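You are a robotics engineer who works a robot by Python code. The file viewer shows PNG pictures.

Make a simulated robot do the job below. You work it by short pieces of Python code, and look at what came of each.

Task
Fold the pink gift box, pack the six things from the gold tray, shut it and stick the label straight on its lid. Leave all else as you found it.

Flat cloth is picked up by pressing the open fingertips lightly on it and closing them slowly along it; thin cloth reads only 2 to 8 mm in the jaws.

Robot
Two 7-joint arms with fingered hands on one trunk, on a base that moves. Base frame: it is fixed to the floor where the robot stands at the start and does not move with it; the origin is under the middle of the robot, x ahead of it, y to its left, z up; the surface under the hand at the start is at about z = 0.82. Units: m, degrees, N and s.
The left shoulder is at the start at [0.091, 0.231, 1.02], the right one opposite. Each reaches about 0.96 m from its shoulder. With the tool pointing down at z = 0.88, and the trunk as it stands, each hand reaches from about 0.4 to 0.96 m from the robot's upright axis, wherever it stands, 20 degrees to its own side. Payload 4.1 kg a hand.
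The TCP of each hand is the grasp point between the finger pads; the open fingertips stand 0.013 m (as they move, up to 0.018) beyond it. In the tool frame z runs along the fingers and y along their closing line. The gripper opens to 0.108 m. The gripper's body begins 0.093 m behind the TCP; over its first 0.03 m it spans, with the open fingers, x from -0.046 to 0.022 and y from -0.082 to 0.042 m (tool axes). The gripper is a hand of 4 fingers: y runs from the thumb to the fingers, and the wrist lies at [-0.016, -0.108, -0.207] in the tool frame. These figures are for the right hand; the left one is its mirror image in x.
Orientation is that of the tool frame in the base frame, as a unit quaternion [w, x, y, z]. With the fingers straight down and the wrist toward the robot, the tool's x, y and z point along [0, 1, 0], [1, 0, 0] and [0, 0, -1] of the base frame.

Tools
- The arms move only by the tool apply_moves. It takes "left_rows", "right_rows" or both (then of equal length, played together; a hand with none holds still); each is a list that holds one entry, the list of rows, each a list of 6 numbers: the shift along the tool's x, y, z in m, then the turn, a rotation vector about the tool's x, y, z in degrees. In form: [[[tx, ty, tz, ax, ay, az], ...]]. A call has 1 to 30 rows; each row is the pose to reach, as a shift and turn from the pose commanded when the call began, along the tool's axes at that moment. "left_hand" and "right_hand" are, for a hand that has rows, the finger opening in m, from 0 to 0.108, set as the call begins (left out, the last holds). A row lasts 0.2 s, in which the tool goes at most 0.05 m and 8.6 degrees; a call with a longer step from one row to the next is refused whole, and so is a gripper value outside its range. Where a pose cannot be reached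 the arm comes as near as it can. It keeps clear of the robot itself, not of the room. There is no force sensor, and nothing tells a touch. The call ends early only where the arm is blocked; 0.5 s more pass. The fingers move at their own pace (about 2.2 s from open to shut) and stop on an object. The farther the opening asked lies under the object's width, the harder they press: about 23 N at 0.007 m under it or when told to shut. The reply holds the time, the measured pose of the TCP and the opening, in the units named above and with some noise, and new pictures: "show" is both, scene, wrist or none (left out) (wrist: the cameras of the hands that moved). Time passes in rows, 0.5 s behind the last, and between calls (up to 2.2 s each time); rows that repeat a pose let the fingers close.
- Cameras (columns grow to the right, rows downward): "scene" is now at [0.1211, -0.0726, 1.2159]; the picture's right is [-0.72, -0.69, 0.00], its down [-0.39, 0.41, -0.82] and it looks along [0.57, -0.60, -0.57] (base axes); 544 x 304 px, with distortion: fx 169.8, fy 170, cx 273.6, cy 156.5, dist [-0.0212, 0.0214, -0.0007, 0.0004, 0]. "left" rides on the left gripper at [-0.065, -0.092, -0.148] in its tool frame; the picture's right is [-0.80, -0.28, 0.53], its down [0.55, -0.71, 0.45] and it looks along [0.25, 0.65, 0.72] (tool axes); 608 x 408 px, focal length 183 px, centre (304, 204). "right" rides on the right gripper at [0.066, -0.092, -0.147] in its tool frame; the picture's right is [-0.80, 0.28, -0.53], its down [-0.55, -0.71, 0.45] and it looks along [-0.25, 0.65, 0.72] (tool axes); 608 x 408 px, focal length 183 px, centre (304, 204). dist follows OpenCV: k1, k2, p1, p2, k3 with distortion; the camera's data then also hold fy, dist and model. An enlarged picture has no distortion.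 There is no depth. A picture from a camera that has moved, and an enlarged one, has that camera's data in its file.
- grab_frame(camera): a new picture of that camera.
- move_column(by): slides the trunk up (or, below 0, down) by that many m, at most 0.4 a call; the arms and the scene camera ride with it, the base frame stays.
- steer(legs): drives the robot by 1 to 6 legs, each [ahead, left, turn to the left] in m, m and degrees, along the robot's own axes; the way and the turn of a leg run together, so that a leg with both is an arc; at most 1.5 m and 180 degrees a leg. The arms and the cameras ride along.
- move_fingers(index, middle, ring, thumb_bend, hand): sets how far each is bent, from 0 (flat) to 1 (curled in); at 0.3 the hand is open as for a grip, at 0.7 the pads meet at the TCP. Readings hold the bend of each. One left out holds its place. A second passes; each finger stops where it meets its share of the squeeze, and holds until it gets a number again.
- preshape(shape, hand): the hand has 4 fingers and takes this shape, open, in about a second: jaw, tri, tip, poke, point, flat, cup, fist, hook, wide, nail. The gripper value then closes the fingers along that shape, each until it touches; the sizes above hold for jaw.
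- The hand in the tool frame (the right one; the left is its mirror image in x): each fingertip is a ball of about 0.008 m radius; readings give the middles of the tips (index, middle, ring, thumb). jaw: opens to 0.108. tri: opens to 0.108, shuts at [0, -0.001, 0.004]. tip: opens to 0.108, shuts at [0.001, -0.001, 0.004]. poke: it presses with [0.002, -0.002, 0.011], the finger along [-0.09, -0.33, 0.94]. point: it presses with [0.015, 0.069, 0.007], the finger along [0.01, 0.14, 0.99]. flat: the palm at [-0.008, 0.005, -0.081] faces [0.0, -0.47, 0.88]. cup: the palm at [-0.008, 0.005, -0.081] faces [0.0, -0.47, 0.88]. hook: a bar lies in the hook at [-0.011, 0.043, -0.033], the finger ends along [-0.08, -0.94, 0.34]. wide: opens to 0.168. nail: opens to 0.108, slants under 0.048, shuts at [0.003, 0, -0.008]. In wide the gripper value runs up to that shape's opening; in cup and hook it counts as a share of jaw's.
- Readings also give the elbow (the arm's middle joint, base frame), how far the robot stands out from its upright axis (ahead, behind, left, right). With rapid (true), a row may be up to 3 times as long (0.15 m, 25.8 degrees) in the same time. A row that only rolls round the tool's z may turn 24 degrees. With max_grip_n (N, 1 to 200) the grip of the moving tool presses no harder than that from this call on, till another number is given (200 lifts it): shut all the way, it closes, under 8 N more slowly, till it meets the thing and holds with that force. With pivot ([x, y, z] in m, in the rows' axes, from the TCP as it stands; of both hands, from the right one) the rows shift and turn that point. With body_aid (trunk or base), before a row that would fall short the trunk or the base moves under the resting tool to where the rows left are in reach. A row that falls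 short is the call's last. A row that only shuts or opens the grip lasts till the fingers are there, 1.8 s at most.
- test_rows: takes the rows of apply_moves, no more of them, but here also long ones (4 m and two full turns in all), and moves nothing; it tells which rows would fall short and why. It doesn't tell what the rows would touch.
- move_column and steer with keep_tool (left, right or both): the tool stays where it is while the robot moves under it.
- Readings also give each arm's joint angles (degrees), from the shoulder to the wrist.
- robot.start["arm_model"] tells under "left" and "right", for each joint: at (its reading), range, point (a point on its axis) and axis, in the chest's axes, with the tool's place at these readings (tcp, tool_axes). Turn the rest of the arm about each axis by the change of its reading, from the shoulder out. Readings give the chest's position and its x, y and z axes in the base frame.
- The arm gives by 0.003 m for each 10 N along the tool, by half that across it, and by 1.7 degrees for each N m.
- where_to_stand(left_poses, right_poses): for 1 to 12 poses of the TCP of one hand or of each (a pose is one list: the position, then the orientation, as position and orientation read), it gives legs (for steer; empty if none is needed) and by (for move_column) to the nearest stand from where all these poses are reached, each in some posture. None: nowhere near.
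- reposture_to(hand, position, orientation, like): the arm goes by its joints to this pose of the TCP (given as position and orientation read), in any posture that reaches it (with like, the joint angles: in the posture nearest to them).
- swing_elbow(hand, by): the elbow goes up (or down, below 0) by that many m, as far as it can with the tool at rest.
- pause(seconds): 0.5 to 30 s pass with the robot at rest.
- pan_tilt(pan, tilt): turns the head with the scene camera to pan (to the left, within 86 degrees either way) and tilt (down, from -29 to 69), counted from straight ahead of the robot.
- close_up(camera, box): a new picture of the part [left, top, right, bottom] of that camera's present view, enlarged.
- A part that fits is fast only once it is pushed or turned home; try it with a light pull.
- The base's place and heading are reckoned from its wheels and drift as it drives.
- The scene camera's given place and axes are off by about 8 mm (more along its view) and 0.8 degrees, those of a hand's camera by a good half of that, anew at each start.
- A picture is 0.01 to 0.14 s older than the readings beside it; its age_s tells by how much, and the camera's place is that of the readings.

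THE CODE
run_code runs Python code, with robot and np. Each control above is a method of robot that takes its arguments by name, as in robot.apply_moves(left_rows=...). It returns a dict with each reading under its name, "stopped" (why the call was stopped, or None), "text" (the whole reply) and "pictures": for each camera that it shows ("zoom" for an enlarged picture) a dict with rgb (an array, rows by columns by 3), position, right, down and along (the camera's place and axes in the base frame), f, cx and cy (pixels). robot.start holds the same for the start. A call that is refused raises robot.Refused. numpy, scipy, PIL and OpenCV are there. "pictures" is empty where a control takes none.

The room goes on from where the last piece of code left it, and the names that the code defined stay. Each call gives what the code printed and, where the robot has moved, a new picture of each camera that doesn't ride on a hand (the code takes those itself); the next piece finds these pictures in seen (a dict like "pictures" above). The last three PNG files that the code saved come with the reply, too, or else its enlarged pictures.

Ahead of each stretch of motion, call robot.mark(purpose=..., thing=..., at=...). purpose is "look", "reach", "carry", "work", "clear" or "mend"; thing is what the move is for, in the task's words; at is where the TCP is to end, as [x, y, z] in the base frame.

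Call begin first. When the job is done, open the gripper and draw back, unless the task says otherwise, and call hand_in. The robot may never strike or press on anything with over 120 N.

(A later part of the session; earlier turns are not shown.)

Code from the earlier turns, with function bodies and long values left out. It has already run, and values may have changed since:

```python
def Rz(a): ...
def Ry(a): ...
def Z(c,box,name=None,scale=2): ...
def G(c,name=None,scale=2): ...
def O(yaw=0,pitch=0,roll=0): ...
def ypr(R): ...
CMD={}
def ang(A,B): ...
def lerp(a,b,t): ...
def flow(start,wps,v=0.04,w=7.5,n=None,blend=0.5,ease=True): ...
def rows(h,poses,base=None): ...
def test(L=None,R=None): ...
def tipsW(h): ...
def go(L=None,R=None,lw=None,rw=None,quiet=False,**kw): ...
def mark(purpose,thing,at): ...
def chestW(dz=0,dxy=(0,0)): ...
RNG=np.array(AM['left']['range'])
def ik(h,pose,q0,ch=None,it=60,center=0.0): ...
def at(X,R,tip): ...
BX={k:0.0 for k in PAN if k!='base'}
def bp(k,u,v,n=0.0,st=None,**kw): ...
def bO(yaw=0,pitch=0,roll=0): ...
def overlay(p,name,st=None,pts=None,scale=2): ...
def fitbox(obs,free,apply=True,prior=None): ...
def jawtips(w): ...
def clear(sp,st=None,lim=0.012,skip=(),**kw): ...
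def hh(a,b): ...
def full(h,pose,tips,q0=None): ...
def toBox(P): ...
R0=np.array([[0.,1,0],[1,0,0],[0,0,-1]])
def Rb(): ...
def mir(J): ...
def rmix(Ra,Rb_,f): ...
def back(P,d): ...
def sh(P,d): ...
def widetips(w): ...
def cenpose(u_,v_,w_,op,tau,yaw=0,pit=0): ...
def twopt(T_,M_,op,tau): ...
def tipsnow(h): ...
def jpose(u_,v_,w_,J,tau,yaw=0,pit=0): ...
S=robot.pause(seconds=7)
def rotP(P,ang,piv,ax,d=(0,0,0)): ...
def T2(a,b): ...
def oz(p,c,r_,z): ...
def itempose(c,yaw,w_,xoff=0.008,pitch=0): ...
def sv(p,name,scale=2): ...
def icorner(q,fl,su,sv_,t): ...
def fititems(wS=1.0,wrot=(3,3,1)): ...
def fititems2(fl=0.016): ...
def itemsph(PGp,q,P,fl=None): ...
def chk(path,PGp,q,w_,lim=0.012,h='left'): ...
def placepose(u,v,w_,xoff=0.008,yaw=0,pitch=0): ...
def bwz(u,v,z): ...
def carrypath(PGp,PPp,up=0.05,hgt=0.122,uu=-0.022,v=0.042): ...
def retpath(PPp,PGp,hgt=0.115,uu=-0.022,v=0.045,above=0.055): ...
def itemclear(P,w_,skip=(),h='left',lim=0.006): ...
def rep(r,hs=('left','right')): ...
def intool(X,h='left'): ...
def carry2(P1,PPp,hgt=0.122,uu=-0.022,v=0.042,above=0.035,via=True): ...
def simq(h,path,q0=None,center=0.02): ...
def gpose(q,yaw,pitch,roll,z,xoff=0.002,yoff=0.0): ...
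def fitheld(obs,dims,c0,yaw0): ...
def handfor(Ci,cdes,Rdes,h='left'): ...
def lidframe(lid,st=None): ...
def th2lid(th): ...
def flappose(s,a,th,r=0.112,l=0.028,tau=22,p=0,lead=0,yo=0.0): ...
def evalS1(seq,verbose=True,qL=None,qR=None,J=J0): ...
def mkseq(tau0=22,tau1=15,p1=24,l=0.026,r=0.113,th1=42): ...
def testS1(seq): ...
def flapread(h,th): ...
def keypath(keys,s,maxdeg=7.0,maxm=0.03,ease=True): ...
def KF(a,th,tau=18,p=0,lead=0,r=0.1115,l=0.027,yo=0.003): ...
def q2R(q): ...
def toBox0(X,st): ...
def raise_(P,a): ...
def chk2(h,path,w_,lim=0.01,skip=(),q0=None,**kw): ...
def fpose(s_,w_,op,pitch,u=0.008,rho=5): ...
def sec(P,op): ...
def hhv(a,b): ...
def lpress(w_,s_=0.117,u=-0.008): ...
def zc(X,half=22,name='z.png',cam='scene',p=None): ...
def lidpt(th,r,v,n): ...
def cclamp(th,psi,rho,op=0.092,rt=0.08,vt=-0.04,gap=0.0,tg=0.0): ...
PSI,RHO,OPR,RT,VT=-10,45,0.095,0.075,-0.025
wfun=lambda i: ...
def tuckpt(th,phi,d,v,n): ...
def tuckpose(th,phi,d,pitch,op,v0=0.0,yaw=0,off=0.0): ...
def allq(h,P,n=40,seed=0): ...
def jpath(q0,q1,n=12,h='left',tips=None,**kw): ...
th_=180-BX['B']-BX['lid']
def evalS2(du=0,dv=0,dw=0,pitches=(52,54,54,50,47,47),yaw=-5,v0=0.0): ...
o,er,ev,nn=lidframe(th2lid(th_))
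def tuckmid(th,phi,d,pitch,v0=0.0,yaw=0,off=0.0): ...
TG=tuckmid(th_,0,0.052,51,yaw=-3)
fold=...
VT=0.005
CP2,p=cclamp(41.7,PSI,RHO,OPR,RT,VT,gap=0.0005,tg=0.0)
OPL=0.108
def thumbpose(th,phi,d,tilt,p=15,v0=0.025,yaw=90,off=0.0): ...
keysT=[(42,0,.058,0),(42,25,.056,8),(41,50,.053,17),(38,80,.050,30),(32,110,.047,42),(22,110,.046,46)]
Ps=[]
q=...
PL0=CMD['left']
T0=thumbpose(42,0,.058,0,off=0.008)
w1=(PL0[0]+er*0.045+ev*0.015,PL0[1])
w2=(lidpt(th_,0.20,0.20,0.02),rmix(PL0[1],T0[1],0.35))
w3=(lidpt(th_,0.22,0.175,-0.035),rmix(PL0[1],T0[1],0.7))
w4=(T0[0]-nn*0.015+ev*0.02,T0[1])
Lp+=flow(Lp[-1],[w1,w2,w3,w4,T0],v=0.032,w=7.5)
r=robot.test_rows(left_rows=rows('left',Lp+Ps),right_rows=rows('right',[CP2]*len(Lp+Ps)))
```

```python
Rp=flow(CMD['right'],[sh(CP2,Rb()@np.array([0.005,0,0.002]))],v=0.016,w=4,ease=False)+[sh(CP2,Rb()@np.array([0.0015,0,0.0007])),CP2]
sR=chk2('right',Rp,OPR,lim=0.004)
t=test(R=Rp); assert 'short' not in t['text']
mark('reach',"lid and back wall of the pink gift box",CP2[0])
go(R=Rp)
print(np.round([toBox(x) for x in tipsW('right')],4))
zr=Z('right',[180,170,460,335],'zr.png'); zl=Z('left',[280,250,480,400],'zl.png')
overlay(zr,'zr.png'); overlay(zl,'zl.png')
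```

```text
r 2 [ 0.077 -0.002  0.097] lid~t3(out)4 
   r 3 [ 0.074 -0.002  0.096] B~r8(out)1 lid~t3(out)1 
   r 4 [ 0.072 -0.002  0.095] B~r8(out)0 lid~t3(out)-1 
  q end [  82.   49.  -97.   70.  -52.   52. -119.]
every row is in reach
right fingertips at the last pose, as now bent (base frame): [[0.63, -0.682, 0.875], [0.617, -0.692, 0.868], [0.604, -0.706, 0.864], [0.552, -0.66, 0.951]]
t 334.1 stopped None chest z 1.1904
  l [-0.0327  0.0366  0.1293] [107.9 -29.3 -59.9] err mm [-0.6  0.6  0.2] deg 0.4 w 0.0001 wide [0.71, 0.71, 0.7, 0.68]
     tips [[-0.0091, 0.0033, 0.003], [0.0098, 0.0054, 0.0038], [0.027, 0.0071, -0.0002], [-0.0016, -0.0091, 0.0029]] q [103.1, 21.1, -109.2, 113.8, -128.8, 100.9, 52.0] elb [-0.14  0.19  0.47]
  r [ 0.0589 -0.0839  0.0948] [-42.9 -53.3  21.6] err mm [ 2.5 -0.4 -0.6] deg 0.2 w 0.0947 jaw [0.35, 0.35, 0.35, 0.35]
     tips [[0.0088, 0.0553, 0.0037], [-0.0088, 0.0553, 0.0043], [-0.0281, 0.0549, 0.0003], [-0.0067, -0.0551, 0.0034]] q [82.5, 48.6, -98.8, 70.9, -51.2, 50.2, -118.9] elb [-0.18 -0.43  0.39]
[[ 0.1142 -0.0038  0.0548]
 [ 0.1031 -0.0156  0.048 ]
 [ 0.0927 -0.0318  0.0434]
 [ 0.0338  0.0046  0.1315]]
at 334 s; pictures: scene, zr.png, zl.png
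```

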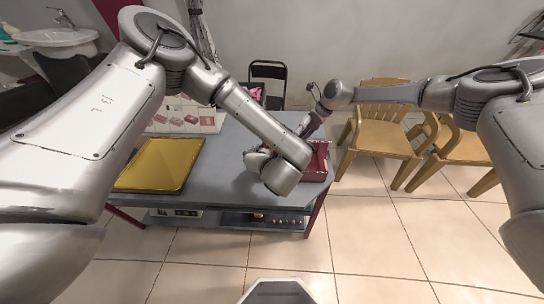

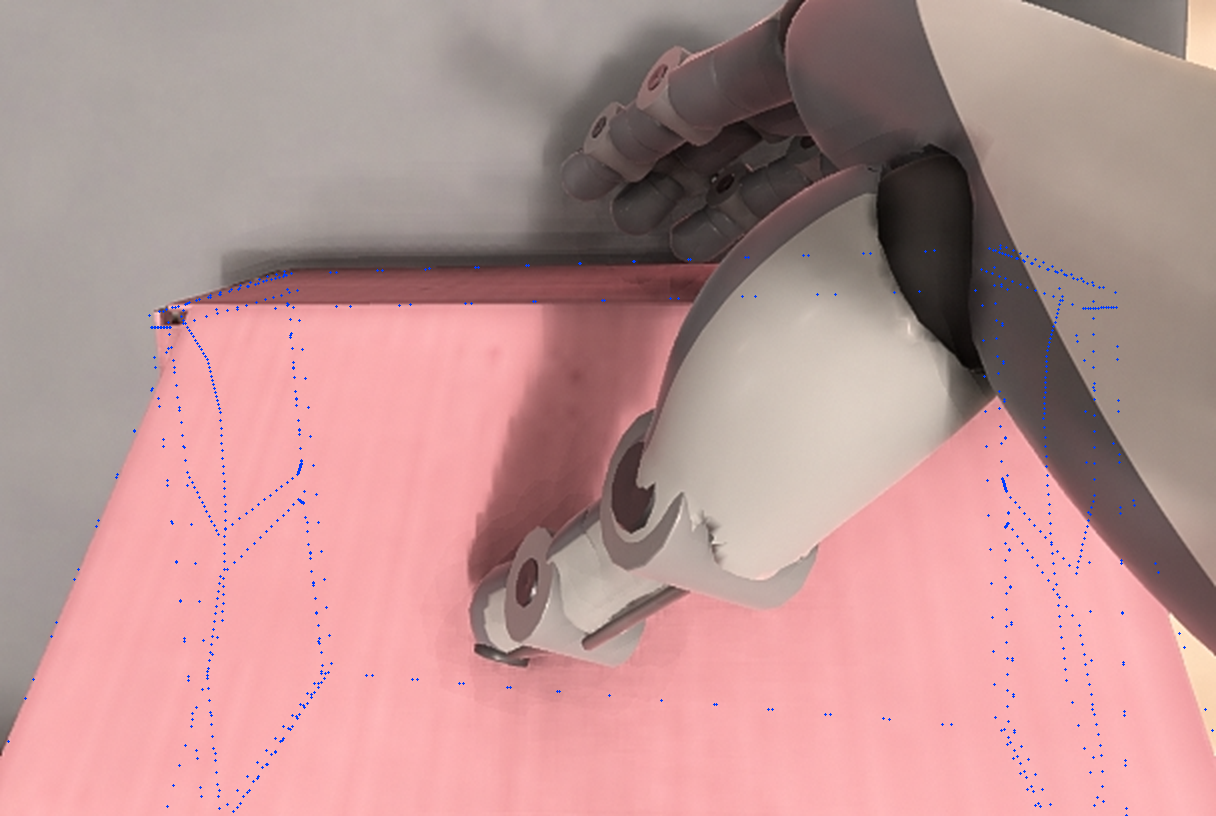

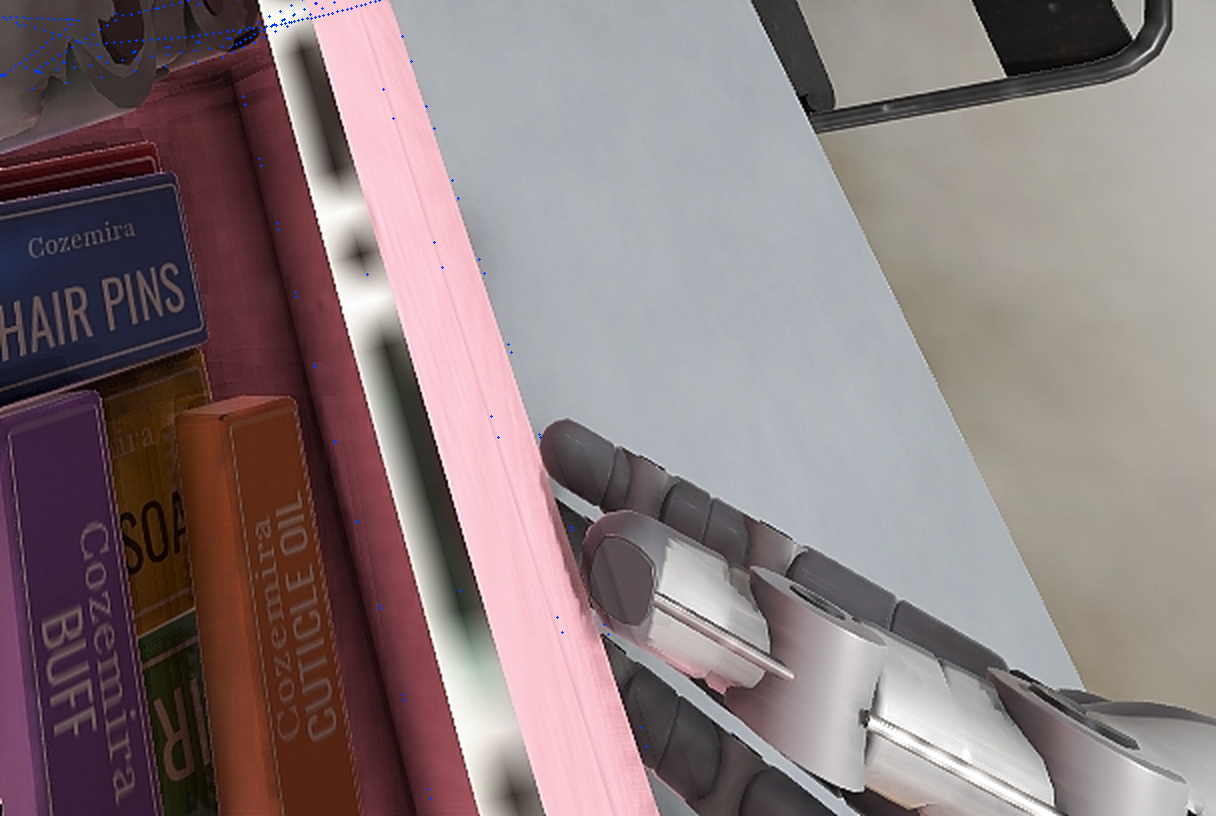

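```python
RO=Rb()@np.array([-0.0035,0,0.0003])
CP3=sh(CP2,RO)
V0=0.03
T0=thumbpose(41.5,0,.058,0,v0=V0,off=0.008)
w4=(T0[0]-nn*0.015+ev*0.02,T0[1])
Lp=[(PL0[0]+er*0.0004,PL0[1]),(PL0[0]+er*0.002,PL0[1])]; Lp+=flow(Lp[-1],[(PL0[0]+er*0.045+ev*0.012,PL0[1]),w2,w3,w4,T0],v=0.032,w=7.5)
Rp=[lerp(CP2,CP3,0.6),CP3]
t=test(L=Lp,R=Rp); assert 'short' not in t['text']
mark('reach',"tuck flap of the pink gift box's lid",T0[0])
go(L=Lp,R=Rp,lw=OPL)
print(np.round([toBox(x) for x in tipsW('right')],4)); print(np.round([toBox(x) for x in tipsW('left')],4))
pl=G('left','l.png'); pr=G('right','r.png'); zb=Z('scene',[215,70,375,205],'z.png')
overlay(pl,'l.png'); overlay(pr,'r.png'); overlay(zb,'z.png')
```

```text
every row is in reach
left fingertips at the last pose, as now bent (base frame): [[0.487, -0.558, 1.032], [0.468, -0.553, 1.032], [0.452, -0.548, 1.035], [0.477, -0.569, 1.036]]
right fingertips at the last pose, as now bent (base frame): [[0.626, -0.681, 0.875], [0.613, -0.692, 0.869], [0.601, -0.706, 0.864], [0.549, -0.659, 0.952]]
t 337.4 stopped None chest z 1.1905
  l [-0.0726  0.0127  0.2152] [ 88.9 -14.8   0.2] err mm [ 0.7  0.6 -1.5] deg 0.3 w 0.105 wide [0.31, 0.3, 0.3, 0.32]
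     tips [[-0.0093, 0.0601, 0.0039], [0.0106, 0.0617, 0.0055], [0.0272, 0.0619, -0.0001], [0.0078, -0.0619, 0.0017]] q [112.9, 35.5, -102.1, 92.0, -70.7, 89.5, -20.6] elb [-0.18  0.26  0.56]
  r [ 0.0551 -0.0832  0.0951] [-43.2 -53.6  21.6] err mm [ 2.2  0.2 -0.6] deg 0.5 w 0.0934 jaw [0.35, 0.35, 0.35, 0.36]
     tips [[0.0088, 0.0553, 0.0037], [-0.0088, 0.0553, 0.0043], [-0.0281, 0.0549, 0.0003], [-0.0061, -0.0542, 0.0018]] q [82.6, 49.0, -98.9, 71.9, -51.4, 50.0, -118.4] elb [-0.18 -0.43  0.39]
[[ 0.1103 -0.0032  0.0549]
 [ 0.0991 -0.015   0.0481]
 [ 0.0887 -0.0311  0.0435]
 [ 0.0319  0.0044  0.1324]]
[[-0.0496  0.148   0.1961]
 [-0.0695  0.1491  0.1942]
 [-0.0861  0.1506  0.1996]
 [-0.0663  0.0305  0.2294]]
at 337 s; pictures: scene, l.png, r.png, z.png
```

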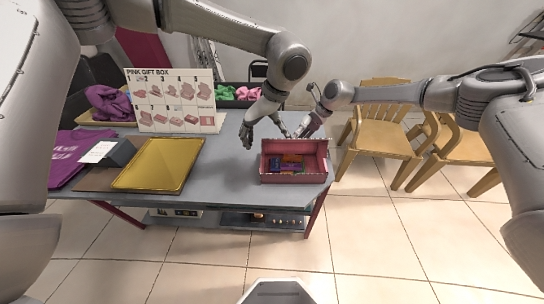

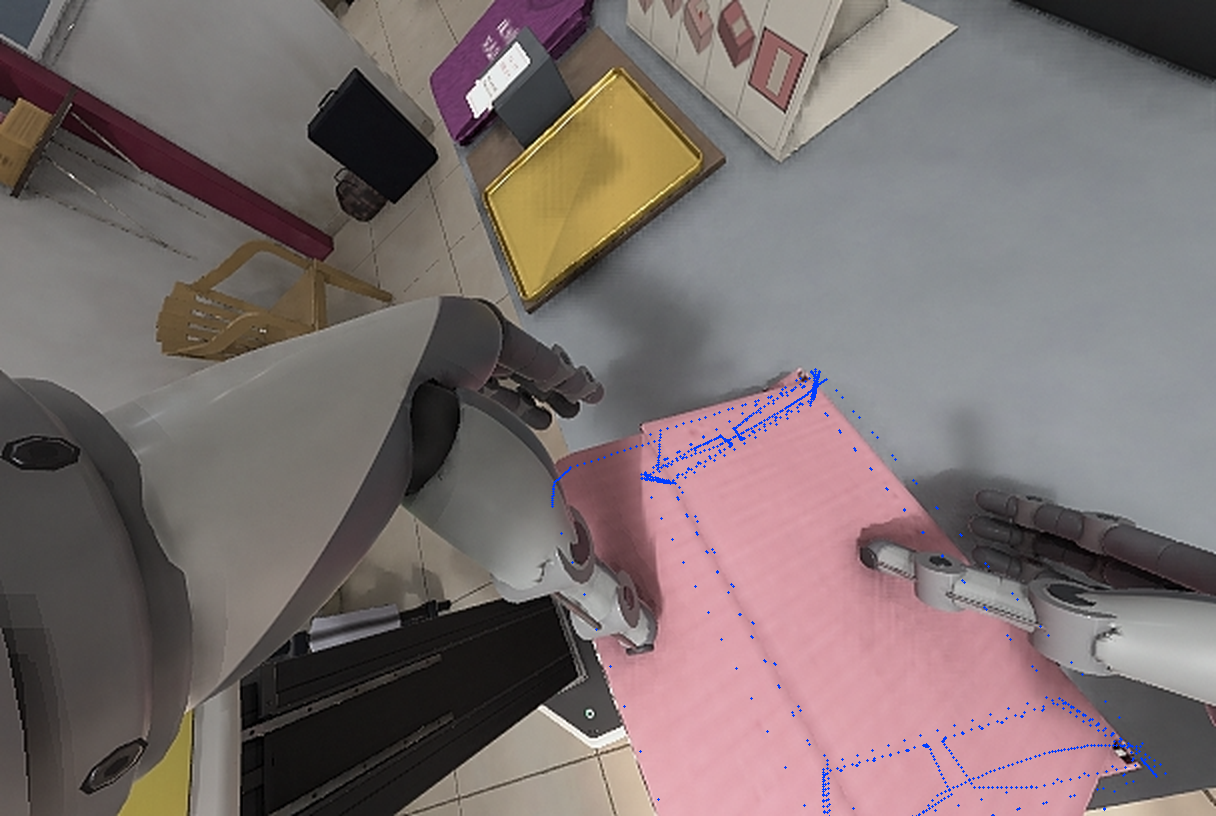

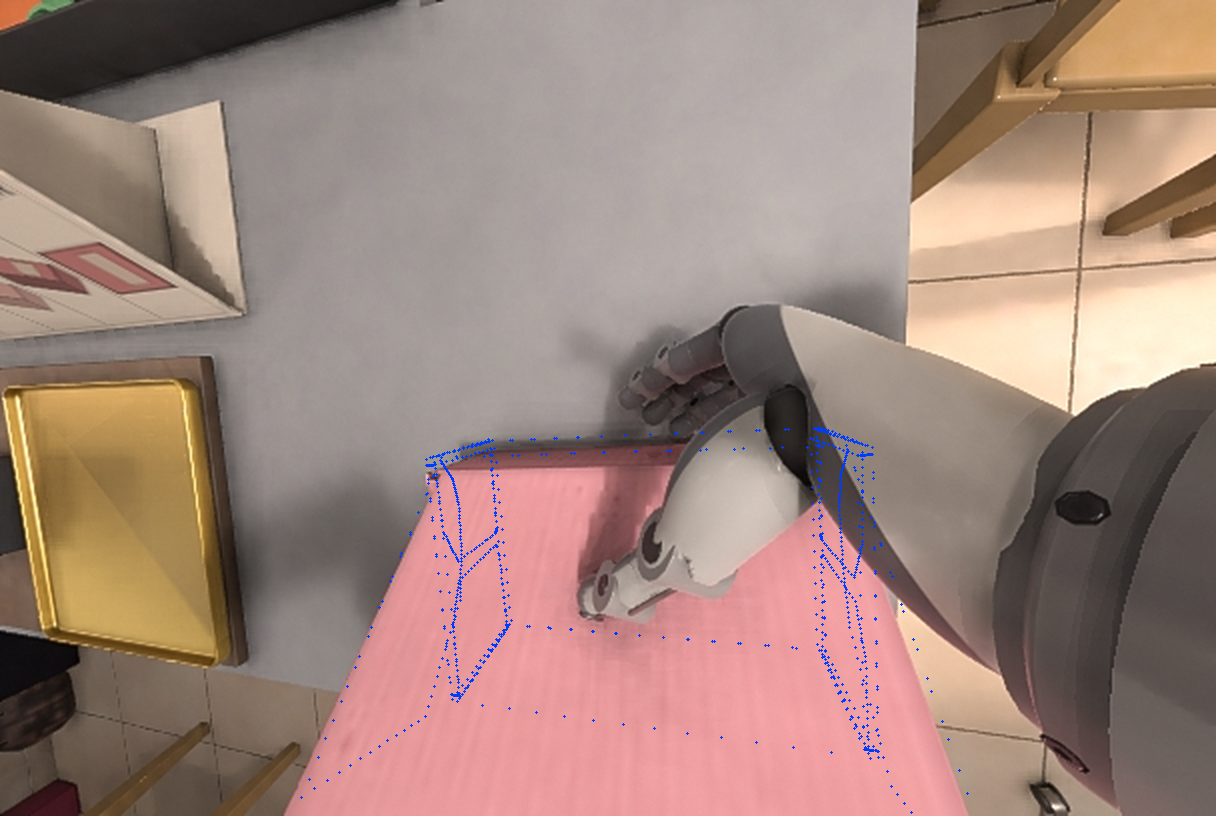

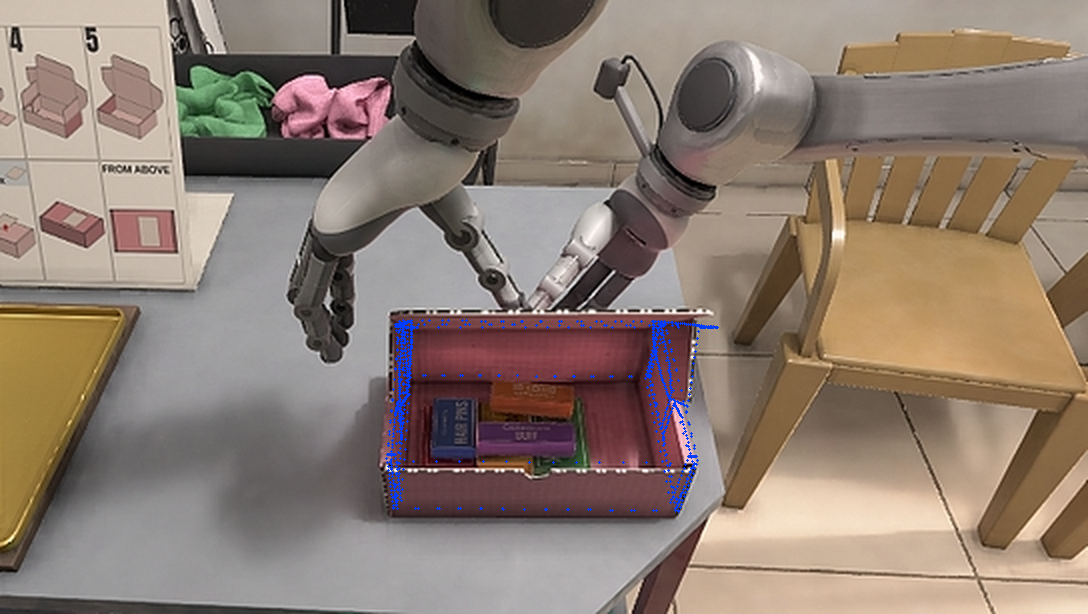

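```python
z1=Z('scene',[262,130,342,192],'z1.png'); zl=Z('left',[260,170,590,400],'zl.png')
```

```text
at 337 s; pictures: z1.png, zl.png
```

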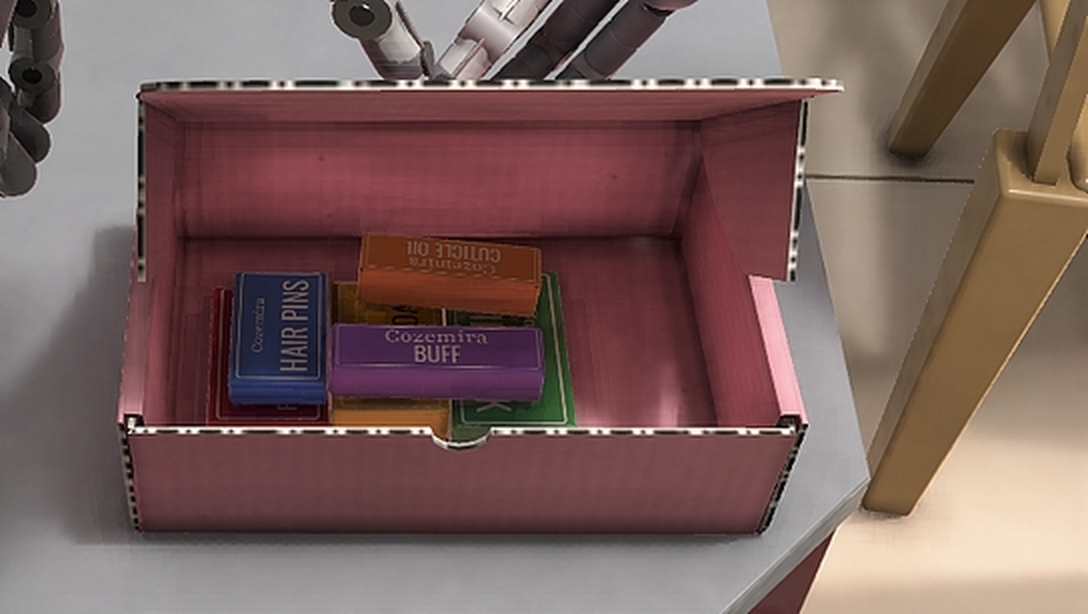

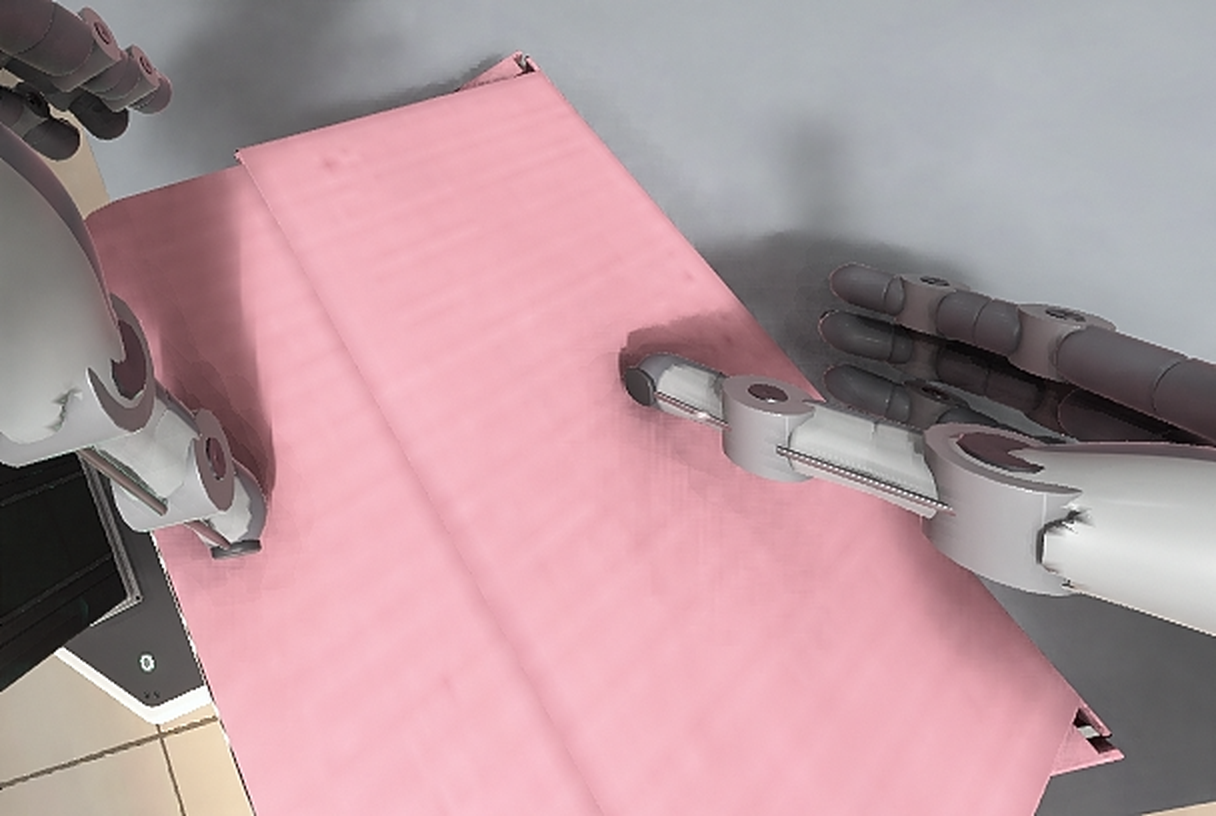

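```python
obs=[(z1,'F',-0.1525,0.121,128,432),(z1,'F',-0.1525,-0.121,798,430),(z1,'F',-0.0795,0.121,138,531),(z1,'F',-0.0795,-0.121,762,533),
(z1,'dL',0.2796,0.177,142,280),(z1,'dR',0.2796,-0.177,792,279),(z1,'tuck',0.371,-0.103,840,86),(z1,'tuck',0.371,0.103,143,88),
(zl,'lid',0.308,0.113,238,152),(zl,'lid',0.153,0.113,539,71),(zl,'lid',0.153,-0.113,1080,703),(zl,'tuck',0.371,0.103,88,212),(zl,'B',0.153,-0.121,1110,733)]
st=fitbox(obs,['x','y','yaw','lid','dR','dL','tuck'])
th_=180-BX['B']-BX['lid']; print('theta',th_)
overlay(zl,'o1.png'); overlay(z1,'o2.png')
print(np.round([toBox(x) for x in tipsW('right')],4))
def inpanel(X,k):
    o=bp(k,0,0); return np.round([(X-o)@(bp(k,1,0)-o),(X-o)@(bp(k,0,1)-o),(X-o)@(bp(k,0,0,1)-o)],4)
print('R thumb on lid',inpanel(tipsW('right')[3],'lid')-[.153,0,0],'L thumb on tuck',inpanel(tipsW('left')[3],'tuck')-[.308,0,0],'R ring',inpanel(tipsW('right')[2],'B'))
```

```text
{'x': np.float64(-0.0231), 'y': np.float64(-0.0751), 'yaw': np.float64(-1.1), 'lid': np.float64(45.8), 'dR': np.float64(87.2), 'dL': np.float64(89.1), 'tuck': np.float64(-0.5)} res mm [2.7 1.7 2.3 3.9 0.3 0.6 1.5 2.3 0.3 0.9 0.2 8.5 1.4]
theta 45.80701053984681
[[ 0.1174 -0.0078  0.0549]
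 [ 0.1062 -0.0195  0.0481]
 [ 0.0957 -0.0356  0.0435]
 [ 0.039   0.0001  0.1324]]
R thumb on lid [ 0.0705  0.0001 -0.0092] L thumb on tuck [ 0.0534  0.0266 -0.006 ] R ring [ 0.1215 -0.0356 -0.0151]
at 337 s; pictures: o1.png, o2.png
```

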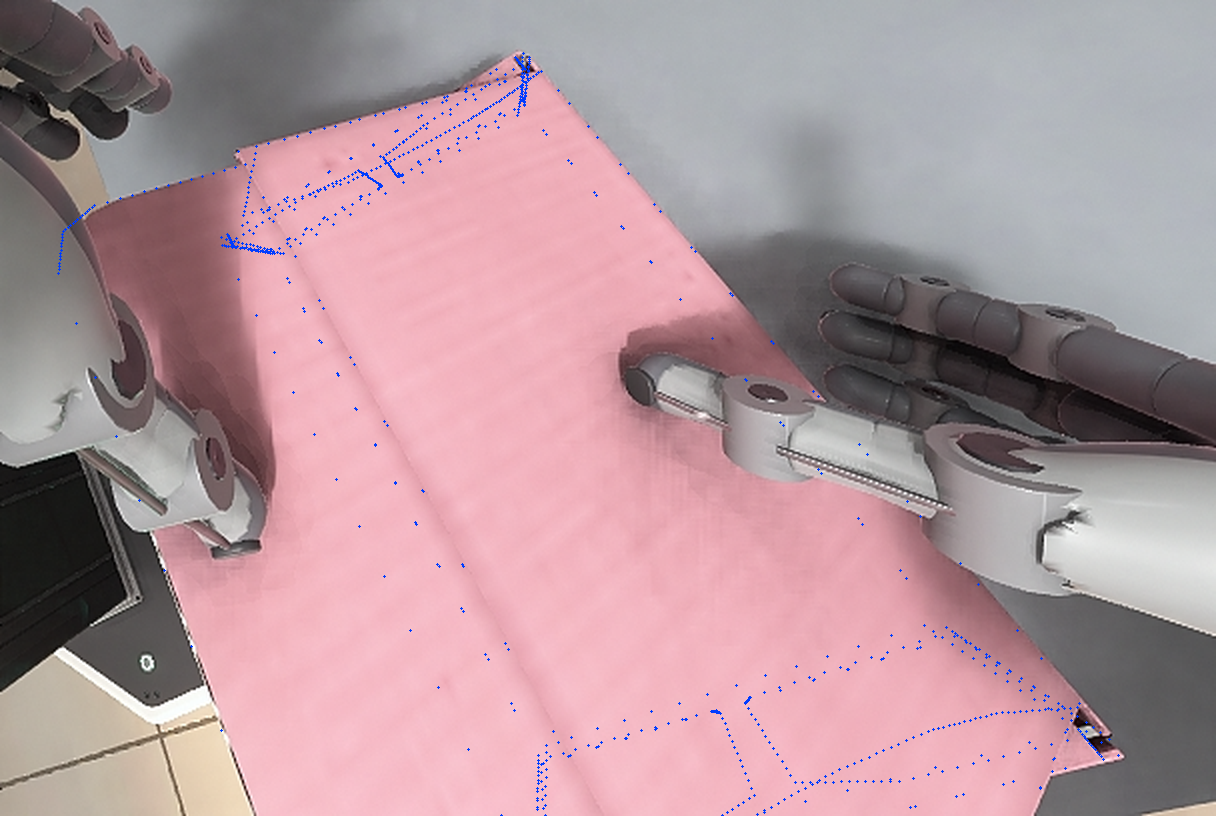

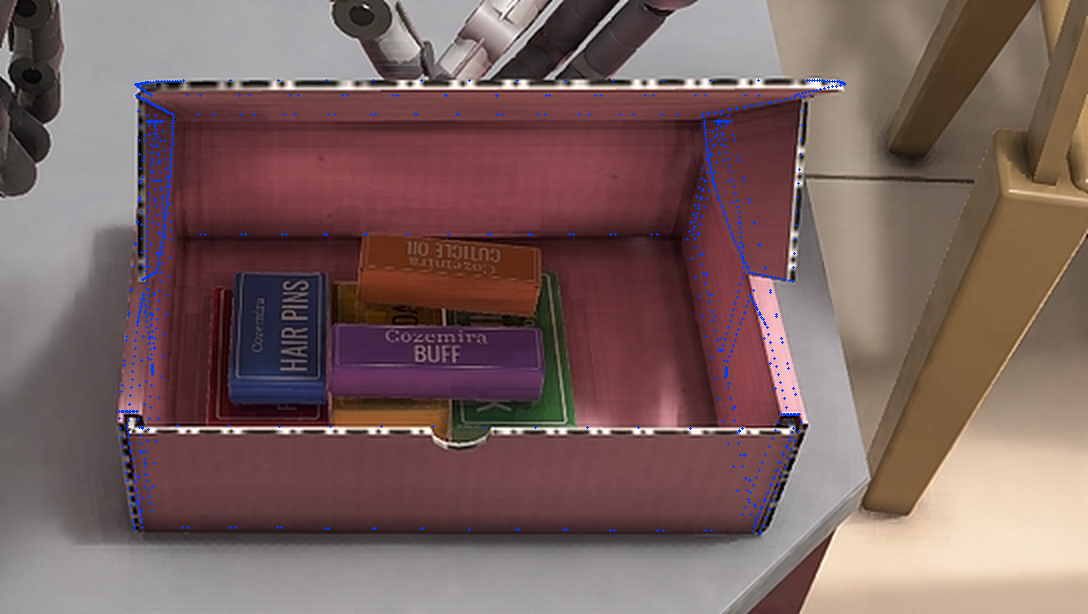

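```python
from scipy.interpolate import PchipInterpolator
def tuckpath(keys,n,v0):
    A_=np.array(keys,float); wt=np.ones(n); wt[0]=.5; wt[-1]=.5
    V_=PchipInterpolator(np.arange(len(keys)),A_)(np.cumsum(wt)/wt.sum()*(len(keys)-1))
    return [thumbpose(th,phi,d,tilt,v0=v0) for th,phi,d,tilt in V_],V_
V0=0.027; VT=0.0
Lp,V_=tuckpath([(45,0,.054,0),(44,27,.0515,7),(42.5,55,.0485,17)],8,V0)
Rp=[sh(cclamp(v[0]+0.5,PSI,RHO,OPR,0.0705,VT,gap=-0.001,tg=0.0)[0],Rb()@np.array([-0.002,0,0.0006])) for v in V_]
Rp[0]=lerp(CMD['right'],Rp[0],0.6)
print(np.round([toBox(P[0]) for P in Lp],3)); print(np.round([toBox(P[0]) for P in [CMD['right']]+Rp],3))
t=test(L=Lp,R=Rp); assert 'short' not in t['text']
mark('work',"tuck flap of the pink gift box's lid",Lp[-1][0])
go(L=Lp,R=Rp)
z1=Z('scene',[252,122,352,198],'z1.png'); zl=Z('left',[260,170,590,400],'zl.png')
stt=dict(BX,lid=th2lid(42.5),tuck=55)
overlay(z1,'z1.png',st=stt); overlay(zl,'zl.png',st=stt)
```

```text
[[-0.055  0.087  0.214]
 [-0.06   0.087  0.209]
 [-0.065  0.087  0.202]
 [-0.068  0.087  0.195]
 [-0.07   0.087  0.188]
 [-0.072  0.087  0.18 ]
 [-0.072  0.087  0.172]
 [-0.072  0.087  0.169]]
[[ 0.076 -0.007  0.096]
 [ 0.075 -0.007  0.094]
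 [ 0.074 -0.007  0.092]
 [ 0.073 -0.007  0.092]
 [ 0.073 -0.007  0.092]
 [ 0.073 -0.007  0.092]
 [ 0.073 -0.007  0.092]
 [ 0.073 -0.007  0.091]
 [ 0.072 -0.007  0.091]]
every row is in reach
left fingertips at the last pose, as now bent (base frame): [[0.483, -0.5, 0.973], [0.465, -0.496, 0.966], [0.447, -0.491, 0.965], [0.437, -0.61, 1.0]]
right fingertips at the last pose, as now bent (base frame): [[0.62, -0.681, 0.868], [0.606, -0.691, 0.862], [0.593, -0.705, 0.858], [0.549, -0.66, 0.95]]
t 339.5 stopped None chest z 1.1905
  l [-0.0925  0.0131  0.1676] [ 89.1 -15.3 -17.1] err mm [ 0.5 -0.3 -1. ] deg 0.3 w 0.1019 wide [0.31, 0.3, 0.3, 0.35]
     tips [[-0.0093, 0.0601, 0.0039], [0.0106, 0.0617, 0.0055], [0.0272, 0.0619, -0.0001], [0.0071, -0.0573, 0.0017]] q [114.3, 32.8, -105.3, 107.3, -86.7, 80.1, 4.3] elb [-0.17  0.24  0.56]
  r [ 0.0507 -0.0839  0.0898] [-43.5 -56.4  19.2] err mm [ 1.5 -0.  -1.5] deg 0.2 w 0.0941 jaw [0.35, 0.35, 0.35, 0.36]
     tips [[0.0088, 0.0553, 0.0037], [-0.0088, 0.0553, 0.0043], [-0.0281, 0.0549, 0.0003], [-0.0063, -0.0546, 0.0022]] q [81.6, 47.7, -98.4, 69.1, -49.3, 53.8, -119.8] elb [-0.17 -0.42  0.38]
at 340 s; pictures: scene, z1.png, zl.png
```

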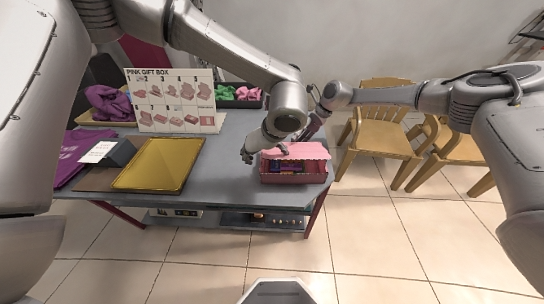

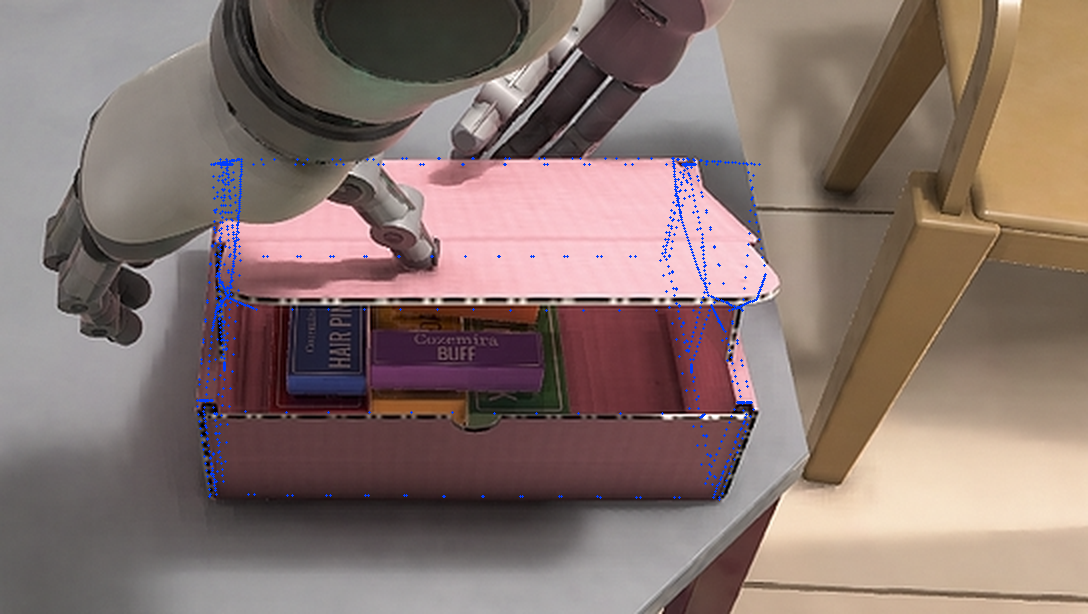

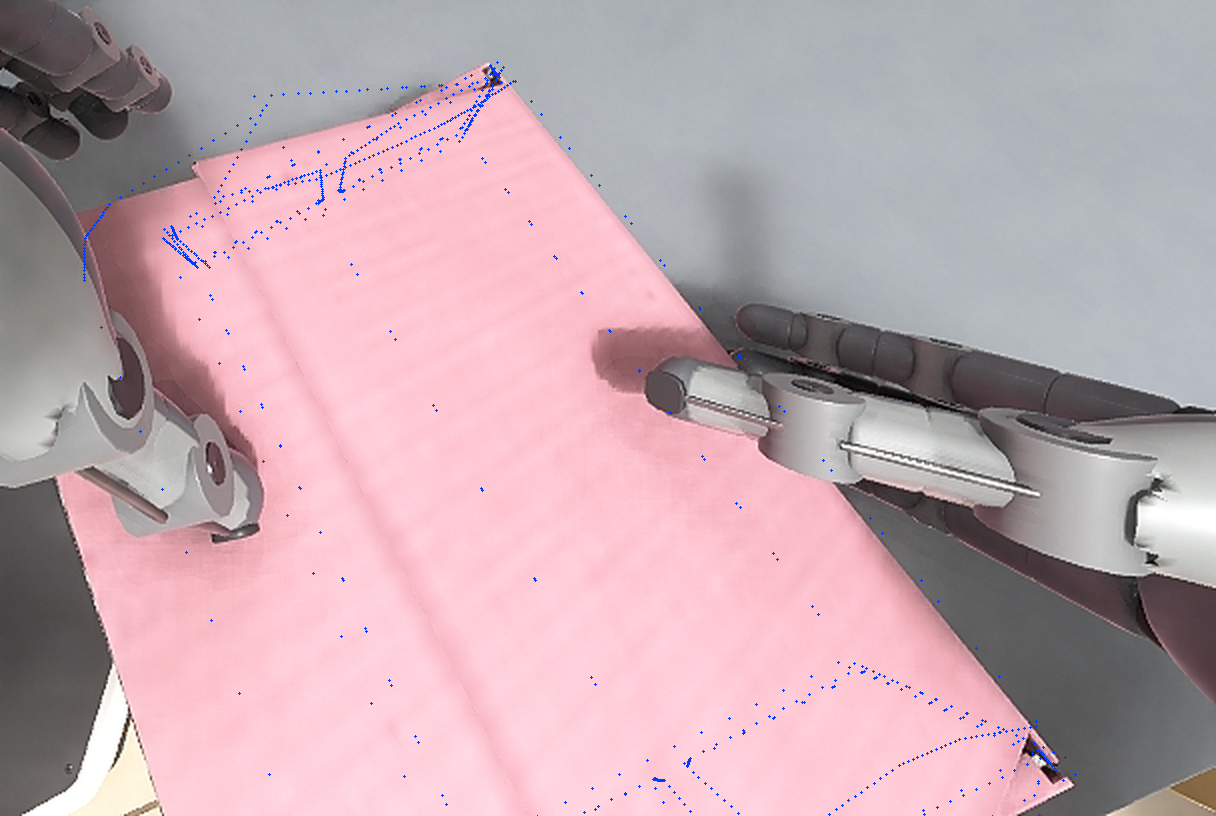

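```python
obs=[(z1,'F',-0.1525,0.121,203,417),(z1,'F',-0.1525,-0.121,754,415),(z1,'F',-0.0795,0.121,213,497),(z1,'F',-0.0795,-0.121,723,497),
(z1,'dR',0.2796,-0.177,730,358),(z1,'tuck',0.371,-0.103,776,292),(z1,'lid',0.308,-0.113,755,238),(z1,'tuck',0.376,0.092,243,298),
(zl,'lid',0.308,0.113,194,163),(zl,'lid',0.153,0.113,510,82),(zl,'lid',0.153,-0.113,1032,728),(zl,'B',0.153,-0.121,1060,760)]
st=fitbox(obs,['x','y','yaw','lid','dR','tuck'])
th_=180-BX['B']-BX['lid']; print('theta',th_)
print('R thumb on lid',inpanel(tipsW('right')[3],'lid')-[.153,0,0],'L thumb on tuck',inpanel(tipsW('left')[3],'tuck')-[.308,0,0],'R ring',inpanel(tipsW('right')[2],'B'))
overlay(z1,'o1.png'); overlay(zl,'o2.png'); pr=G('right','r.png')
```

```text
{'x': np.float64(-0.0252), 'y': np.float64(-0.0752), 'yaw': np.float64(-0.7), 'lid': np.float64(60.4), 'dR': np.float64(88.4), 'tuck': np.float64(2.6)} res mm [0.6 2.4 2.1 4.2 0.9 0.4 0.8 3.6 2.3 0.8 1.2 0.4]
theta 31.25938941194981
R thumb on lid [ 0.0649 -0.001  -0.0238] L thumb on tuck [ 0.0357  0.0318 -0.0061] R ring [ 0.115  -0.0366 -0.0099]
at 342 s; pictures: o1.png, o2.png, r.png
```

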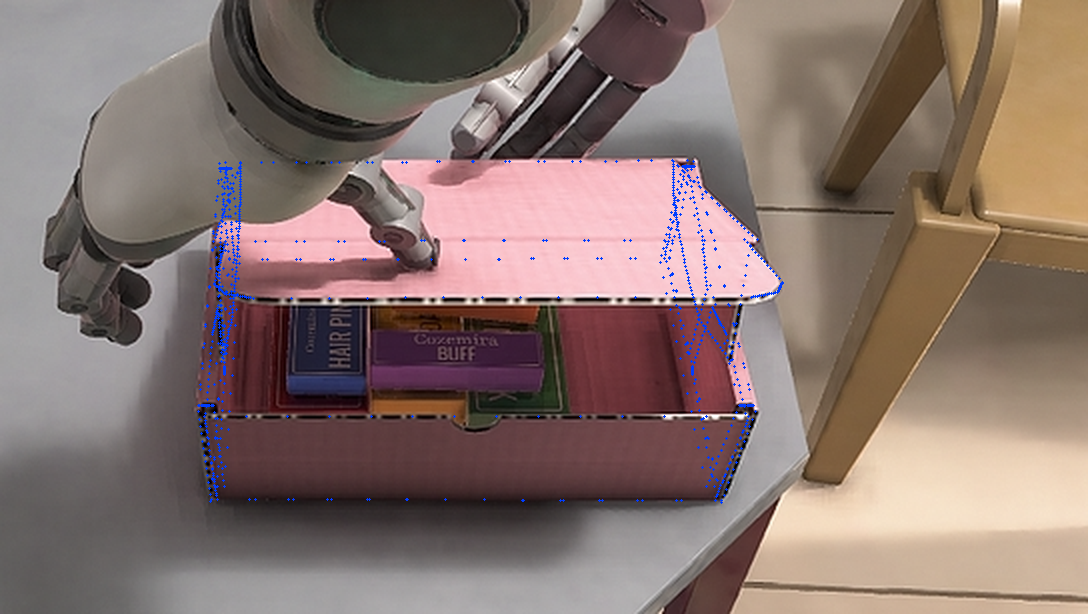

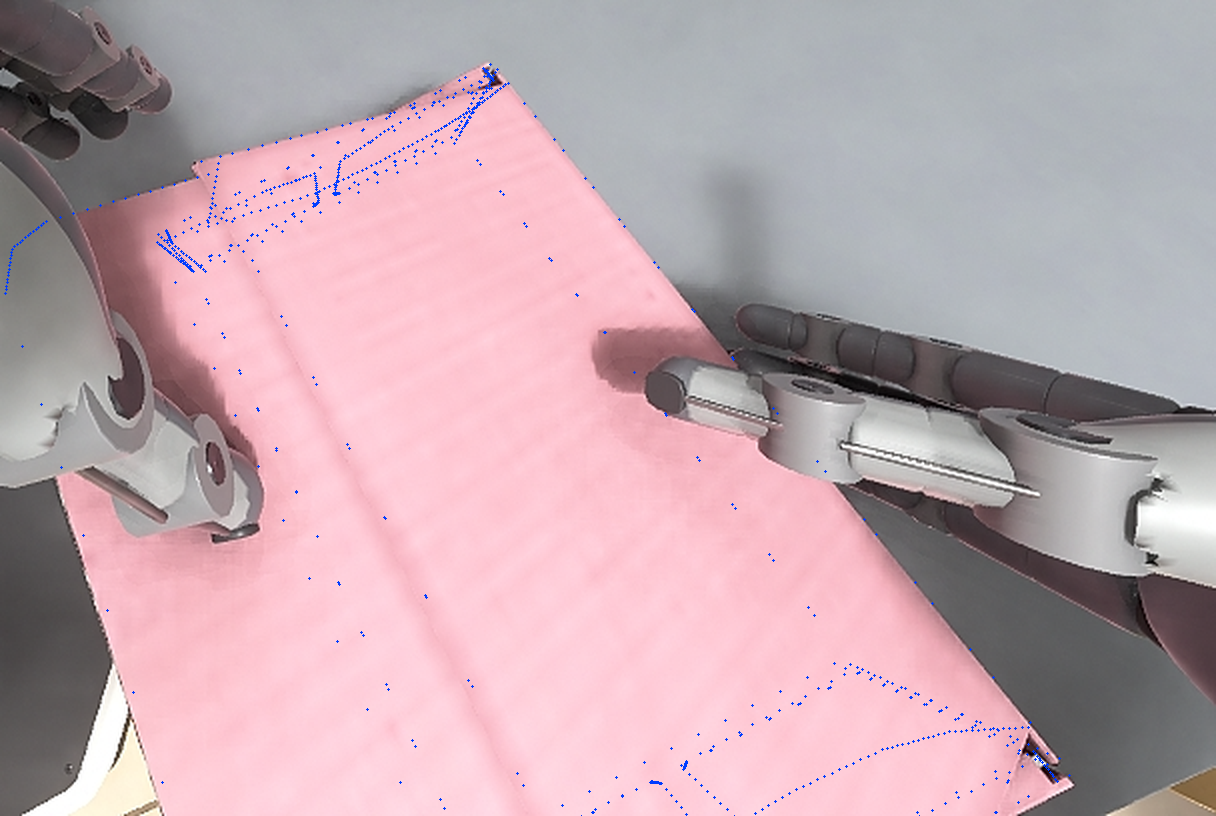

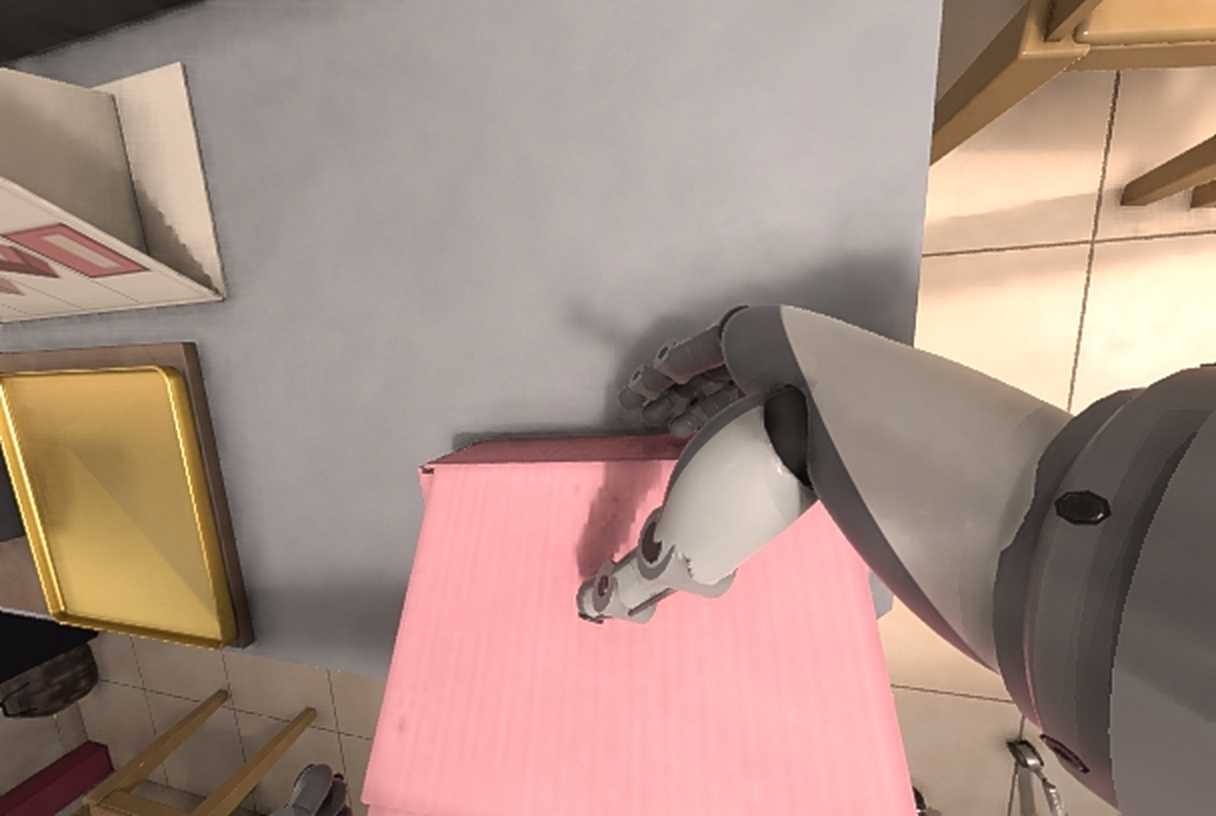

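```python
BX['tuck']=0
def mq(q): return np.minimum(q-RNG[:,0],RNG[:,1]-q).min()
qA=np.array([21,-9,-66,120,-70,-88,47.])
for th,phi,pt in [(36,0,58),(38,25,75),(40,50,88),(40,75,98),(35,100,85),(22,110,70)]:
    P=tuckmid(th,phi,.052,pt,yaw=0) if phi<80 else tuckpose(th,phi,.045,pt,.04)
    qA,e,pts=ik('left',P,qA,it=150,center=0.03); sp,_,_=full('left',P,mir(jawtips(.003 if phi<80 else .04)),qA)
    print(th,phi,pt,np.round(toBox(P[0]),3),np.round(qA),'%.3f'%e,'elb',np.round(pts[3],2),clear(sp,lim=0.02,lid=th2lid(th),tuck=phi,skip=('eBR','eBL','eFR','eFL')))
print('label')
for yaw in (0,10,20,30):
  for pt in (60,75,90):
    P=(np.array([-0.045,0.697,0.088]),O(yaw,pt,0))
    c=[x for x in allq('left',P,14,seed=1) if x[1][4]<0 and x[1][5]<0][:1]+[x for x in allq('left',P,14,seed=1)][:1]
    print(yaw,pt,[(round(m),np.round(q).astype(int).tolist(),np.round(el,2).tolist()) for m,q,el in c])
```

```text
36 0 58 [-0.087  0.     0.2  ] [ 18.   1. -65. 119. -69. -79.  58.] 0.000 elb [-0.4   0.2   0.01] tuck~t3(in)-1
38 25 75 [-0.094 -0.     0.185] [ 18.   9. -68. 110. -89. -72.  79.] 0.000 elb [-0.41  0.25  0.01] tuck~t3(in)-1
40 50 88 [-0.091 -0.     0.168] [  20.   12.  -69.   99. -103.  -75.   96.] 0.000 elb [-0.39  0.27  0.02] tuck~t3(in)-1
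40 75 98 [-0.083 -0.     0.147] [  23.   13.  -69.   88. -112.  -81.  108.] 0.000 elb [-0.37  0.27  0.02] tuck~t3(in)-2
35 100 85 [-0.079 -0.     0.1  ] [  18.   12.  -69.   90. -104.  -77.  105.] 0.000 elb [-0.4   0.27  0.01] F~t3(in)-4 tuck~i8(out)-1
22 110 70 [-0.086 -0.     0.064] [ 12.  10. -68.  96. -93. -71.  96.] 0.000 elb [-0.44  0.26 -0.  ] F~t3(out)2 tuck~i8(out)-1
label
0 60 [(60, [0, 37, 33, 64, -46, 43, 78], [-0.51, 0.47, 0.08])]
0 75 [(54, [4, 34, 32, 56, -27, 52, 58], [-0.48, 0.45, 0.06])]
0 90 [(40, [11, 34, 29, 42, -11, 69, 44], [-0.44, 0.45, 0.07])]
10 60 [(53, [0, 30, 38, 72, -56, 32, 82], [-0.51, 0.44, 0.05])]
10 75 [(49, [5, 26, 40, 65, -35, 42, 56], [-0.48, 0.41, 0.04])]
10 90 [(49, [10, 26, 38, 53, -16, 59, 39], [-0.44, 0.41, 0.05])]
20 60 [(42, [4, 19, 46, 100, 62, -29, -44], [-0.49, 0.37, 0.02])]
20 75 [(53, [-11, 46, 8, 91, 68, 29, -24], [-0.58, 0.5, 0.11])]
20 90 [(63, [-3, 40, 4, 74, 47, 50, -6], [-0.53, 0.48, 0.08])]
30 60 [(26, [-13, 65, -8, 82, -76, -37, 146], [-0.57, 0.57, 0.2]), (38, [5, 15, 41, 101, 32, -19, -21], [-0.48, 0.35, 0.01])]
30 75 [(3, [22, 82, -80, 75, -59, -82, 169], [-0.45, 0.6, 0.3]), (46, [-2, 23, 28, 93, 41, 12, -21], [-0.52, 0.39, 0.02])]
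30 90 [(61, [-4, 38, 5, 80, 58, 48, -25], [-0.53, 0.46, 0.07])]
at 342 s; pictures: none, as the robot has not moved
```

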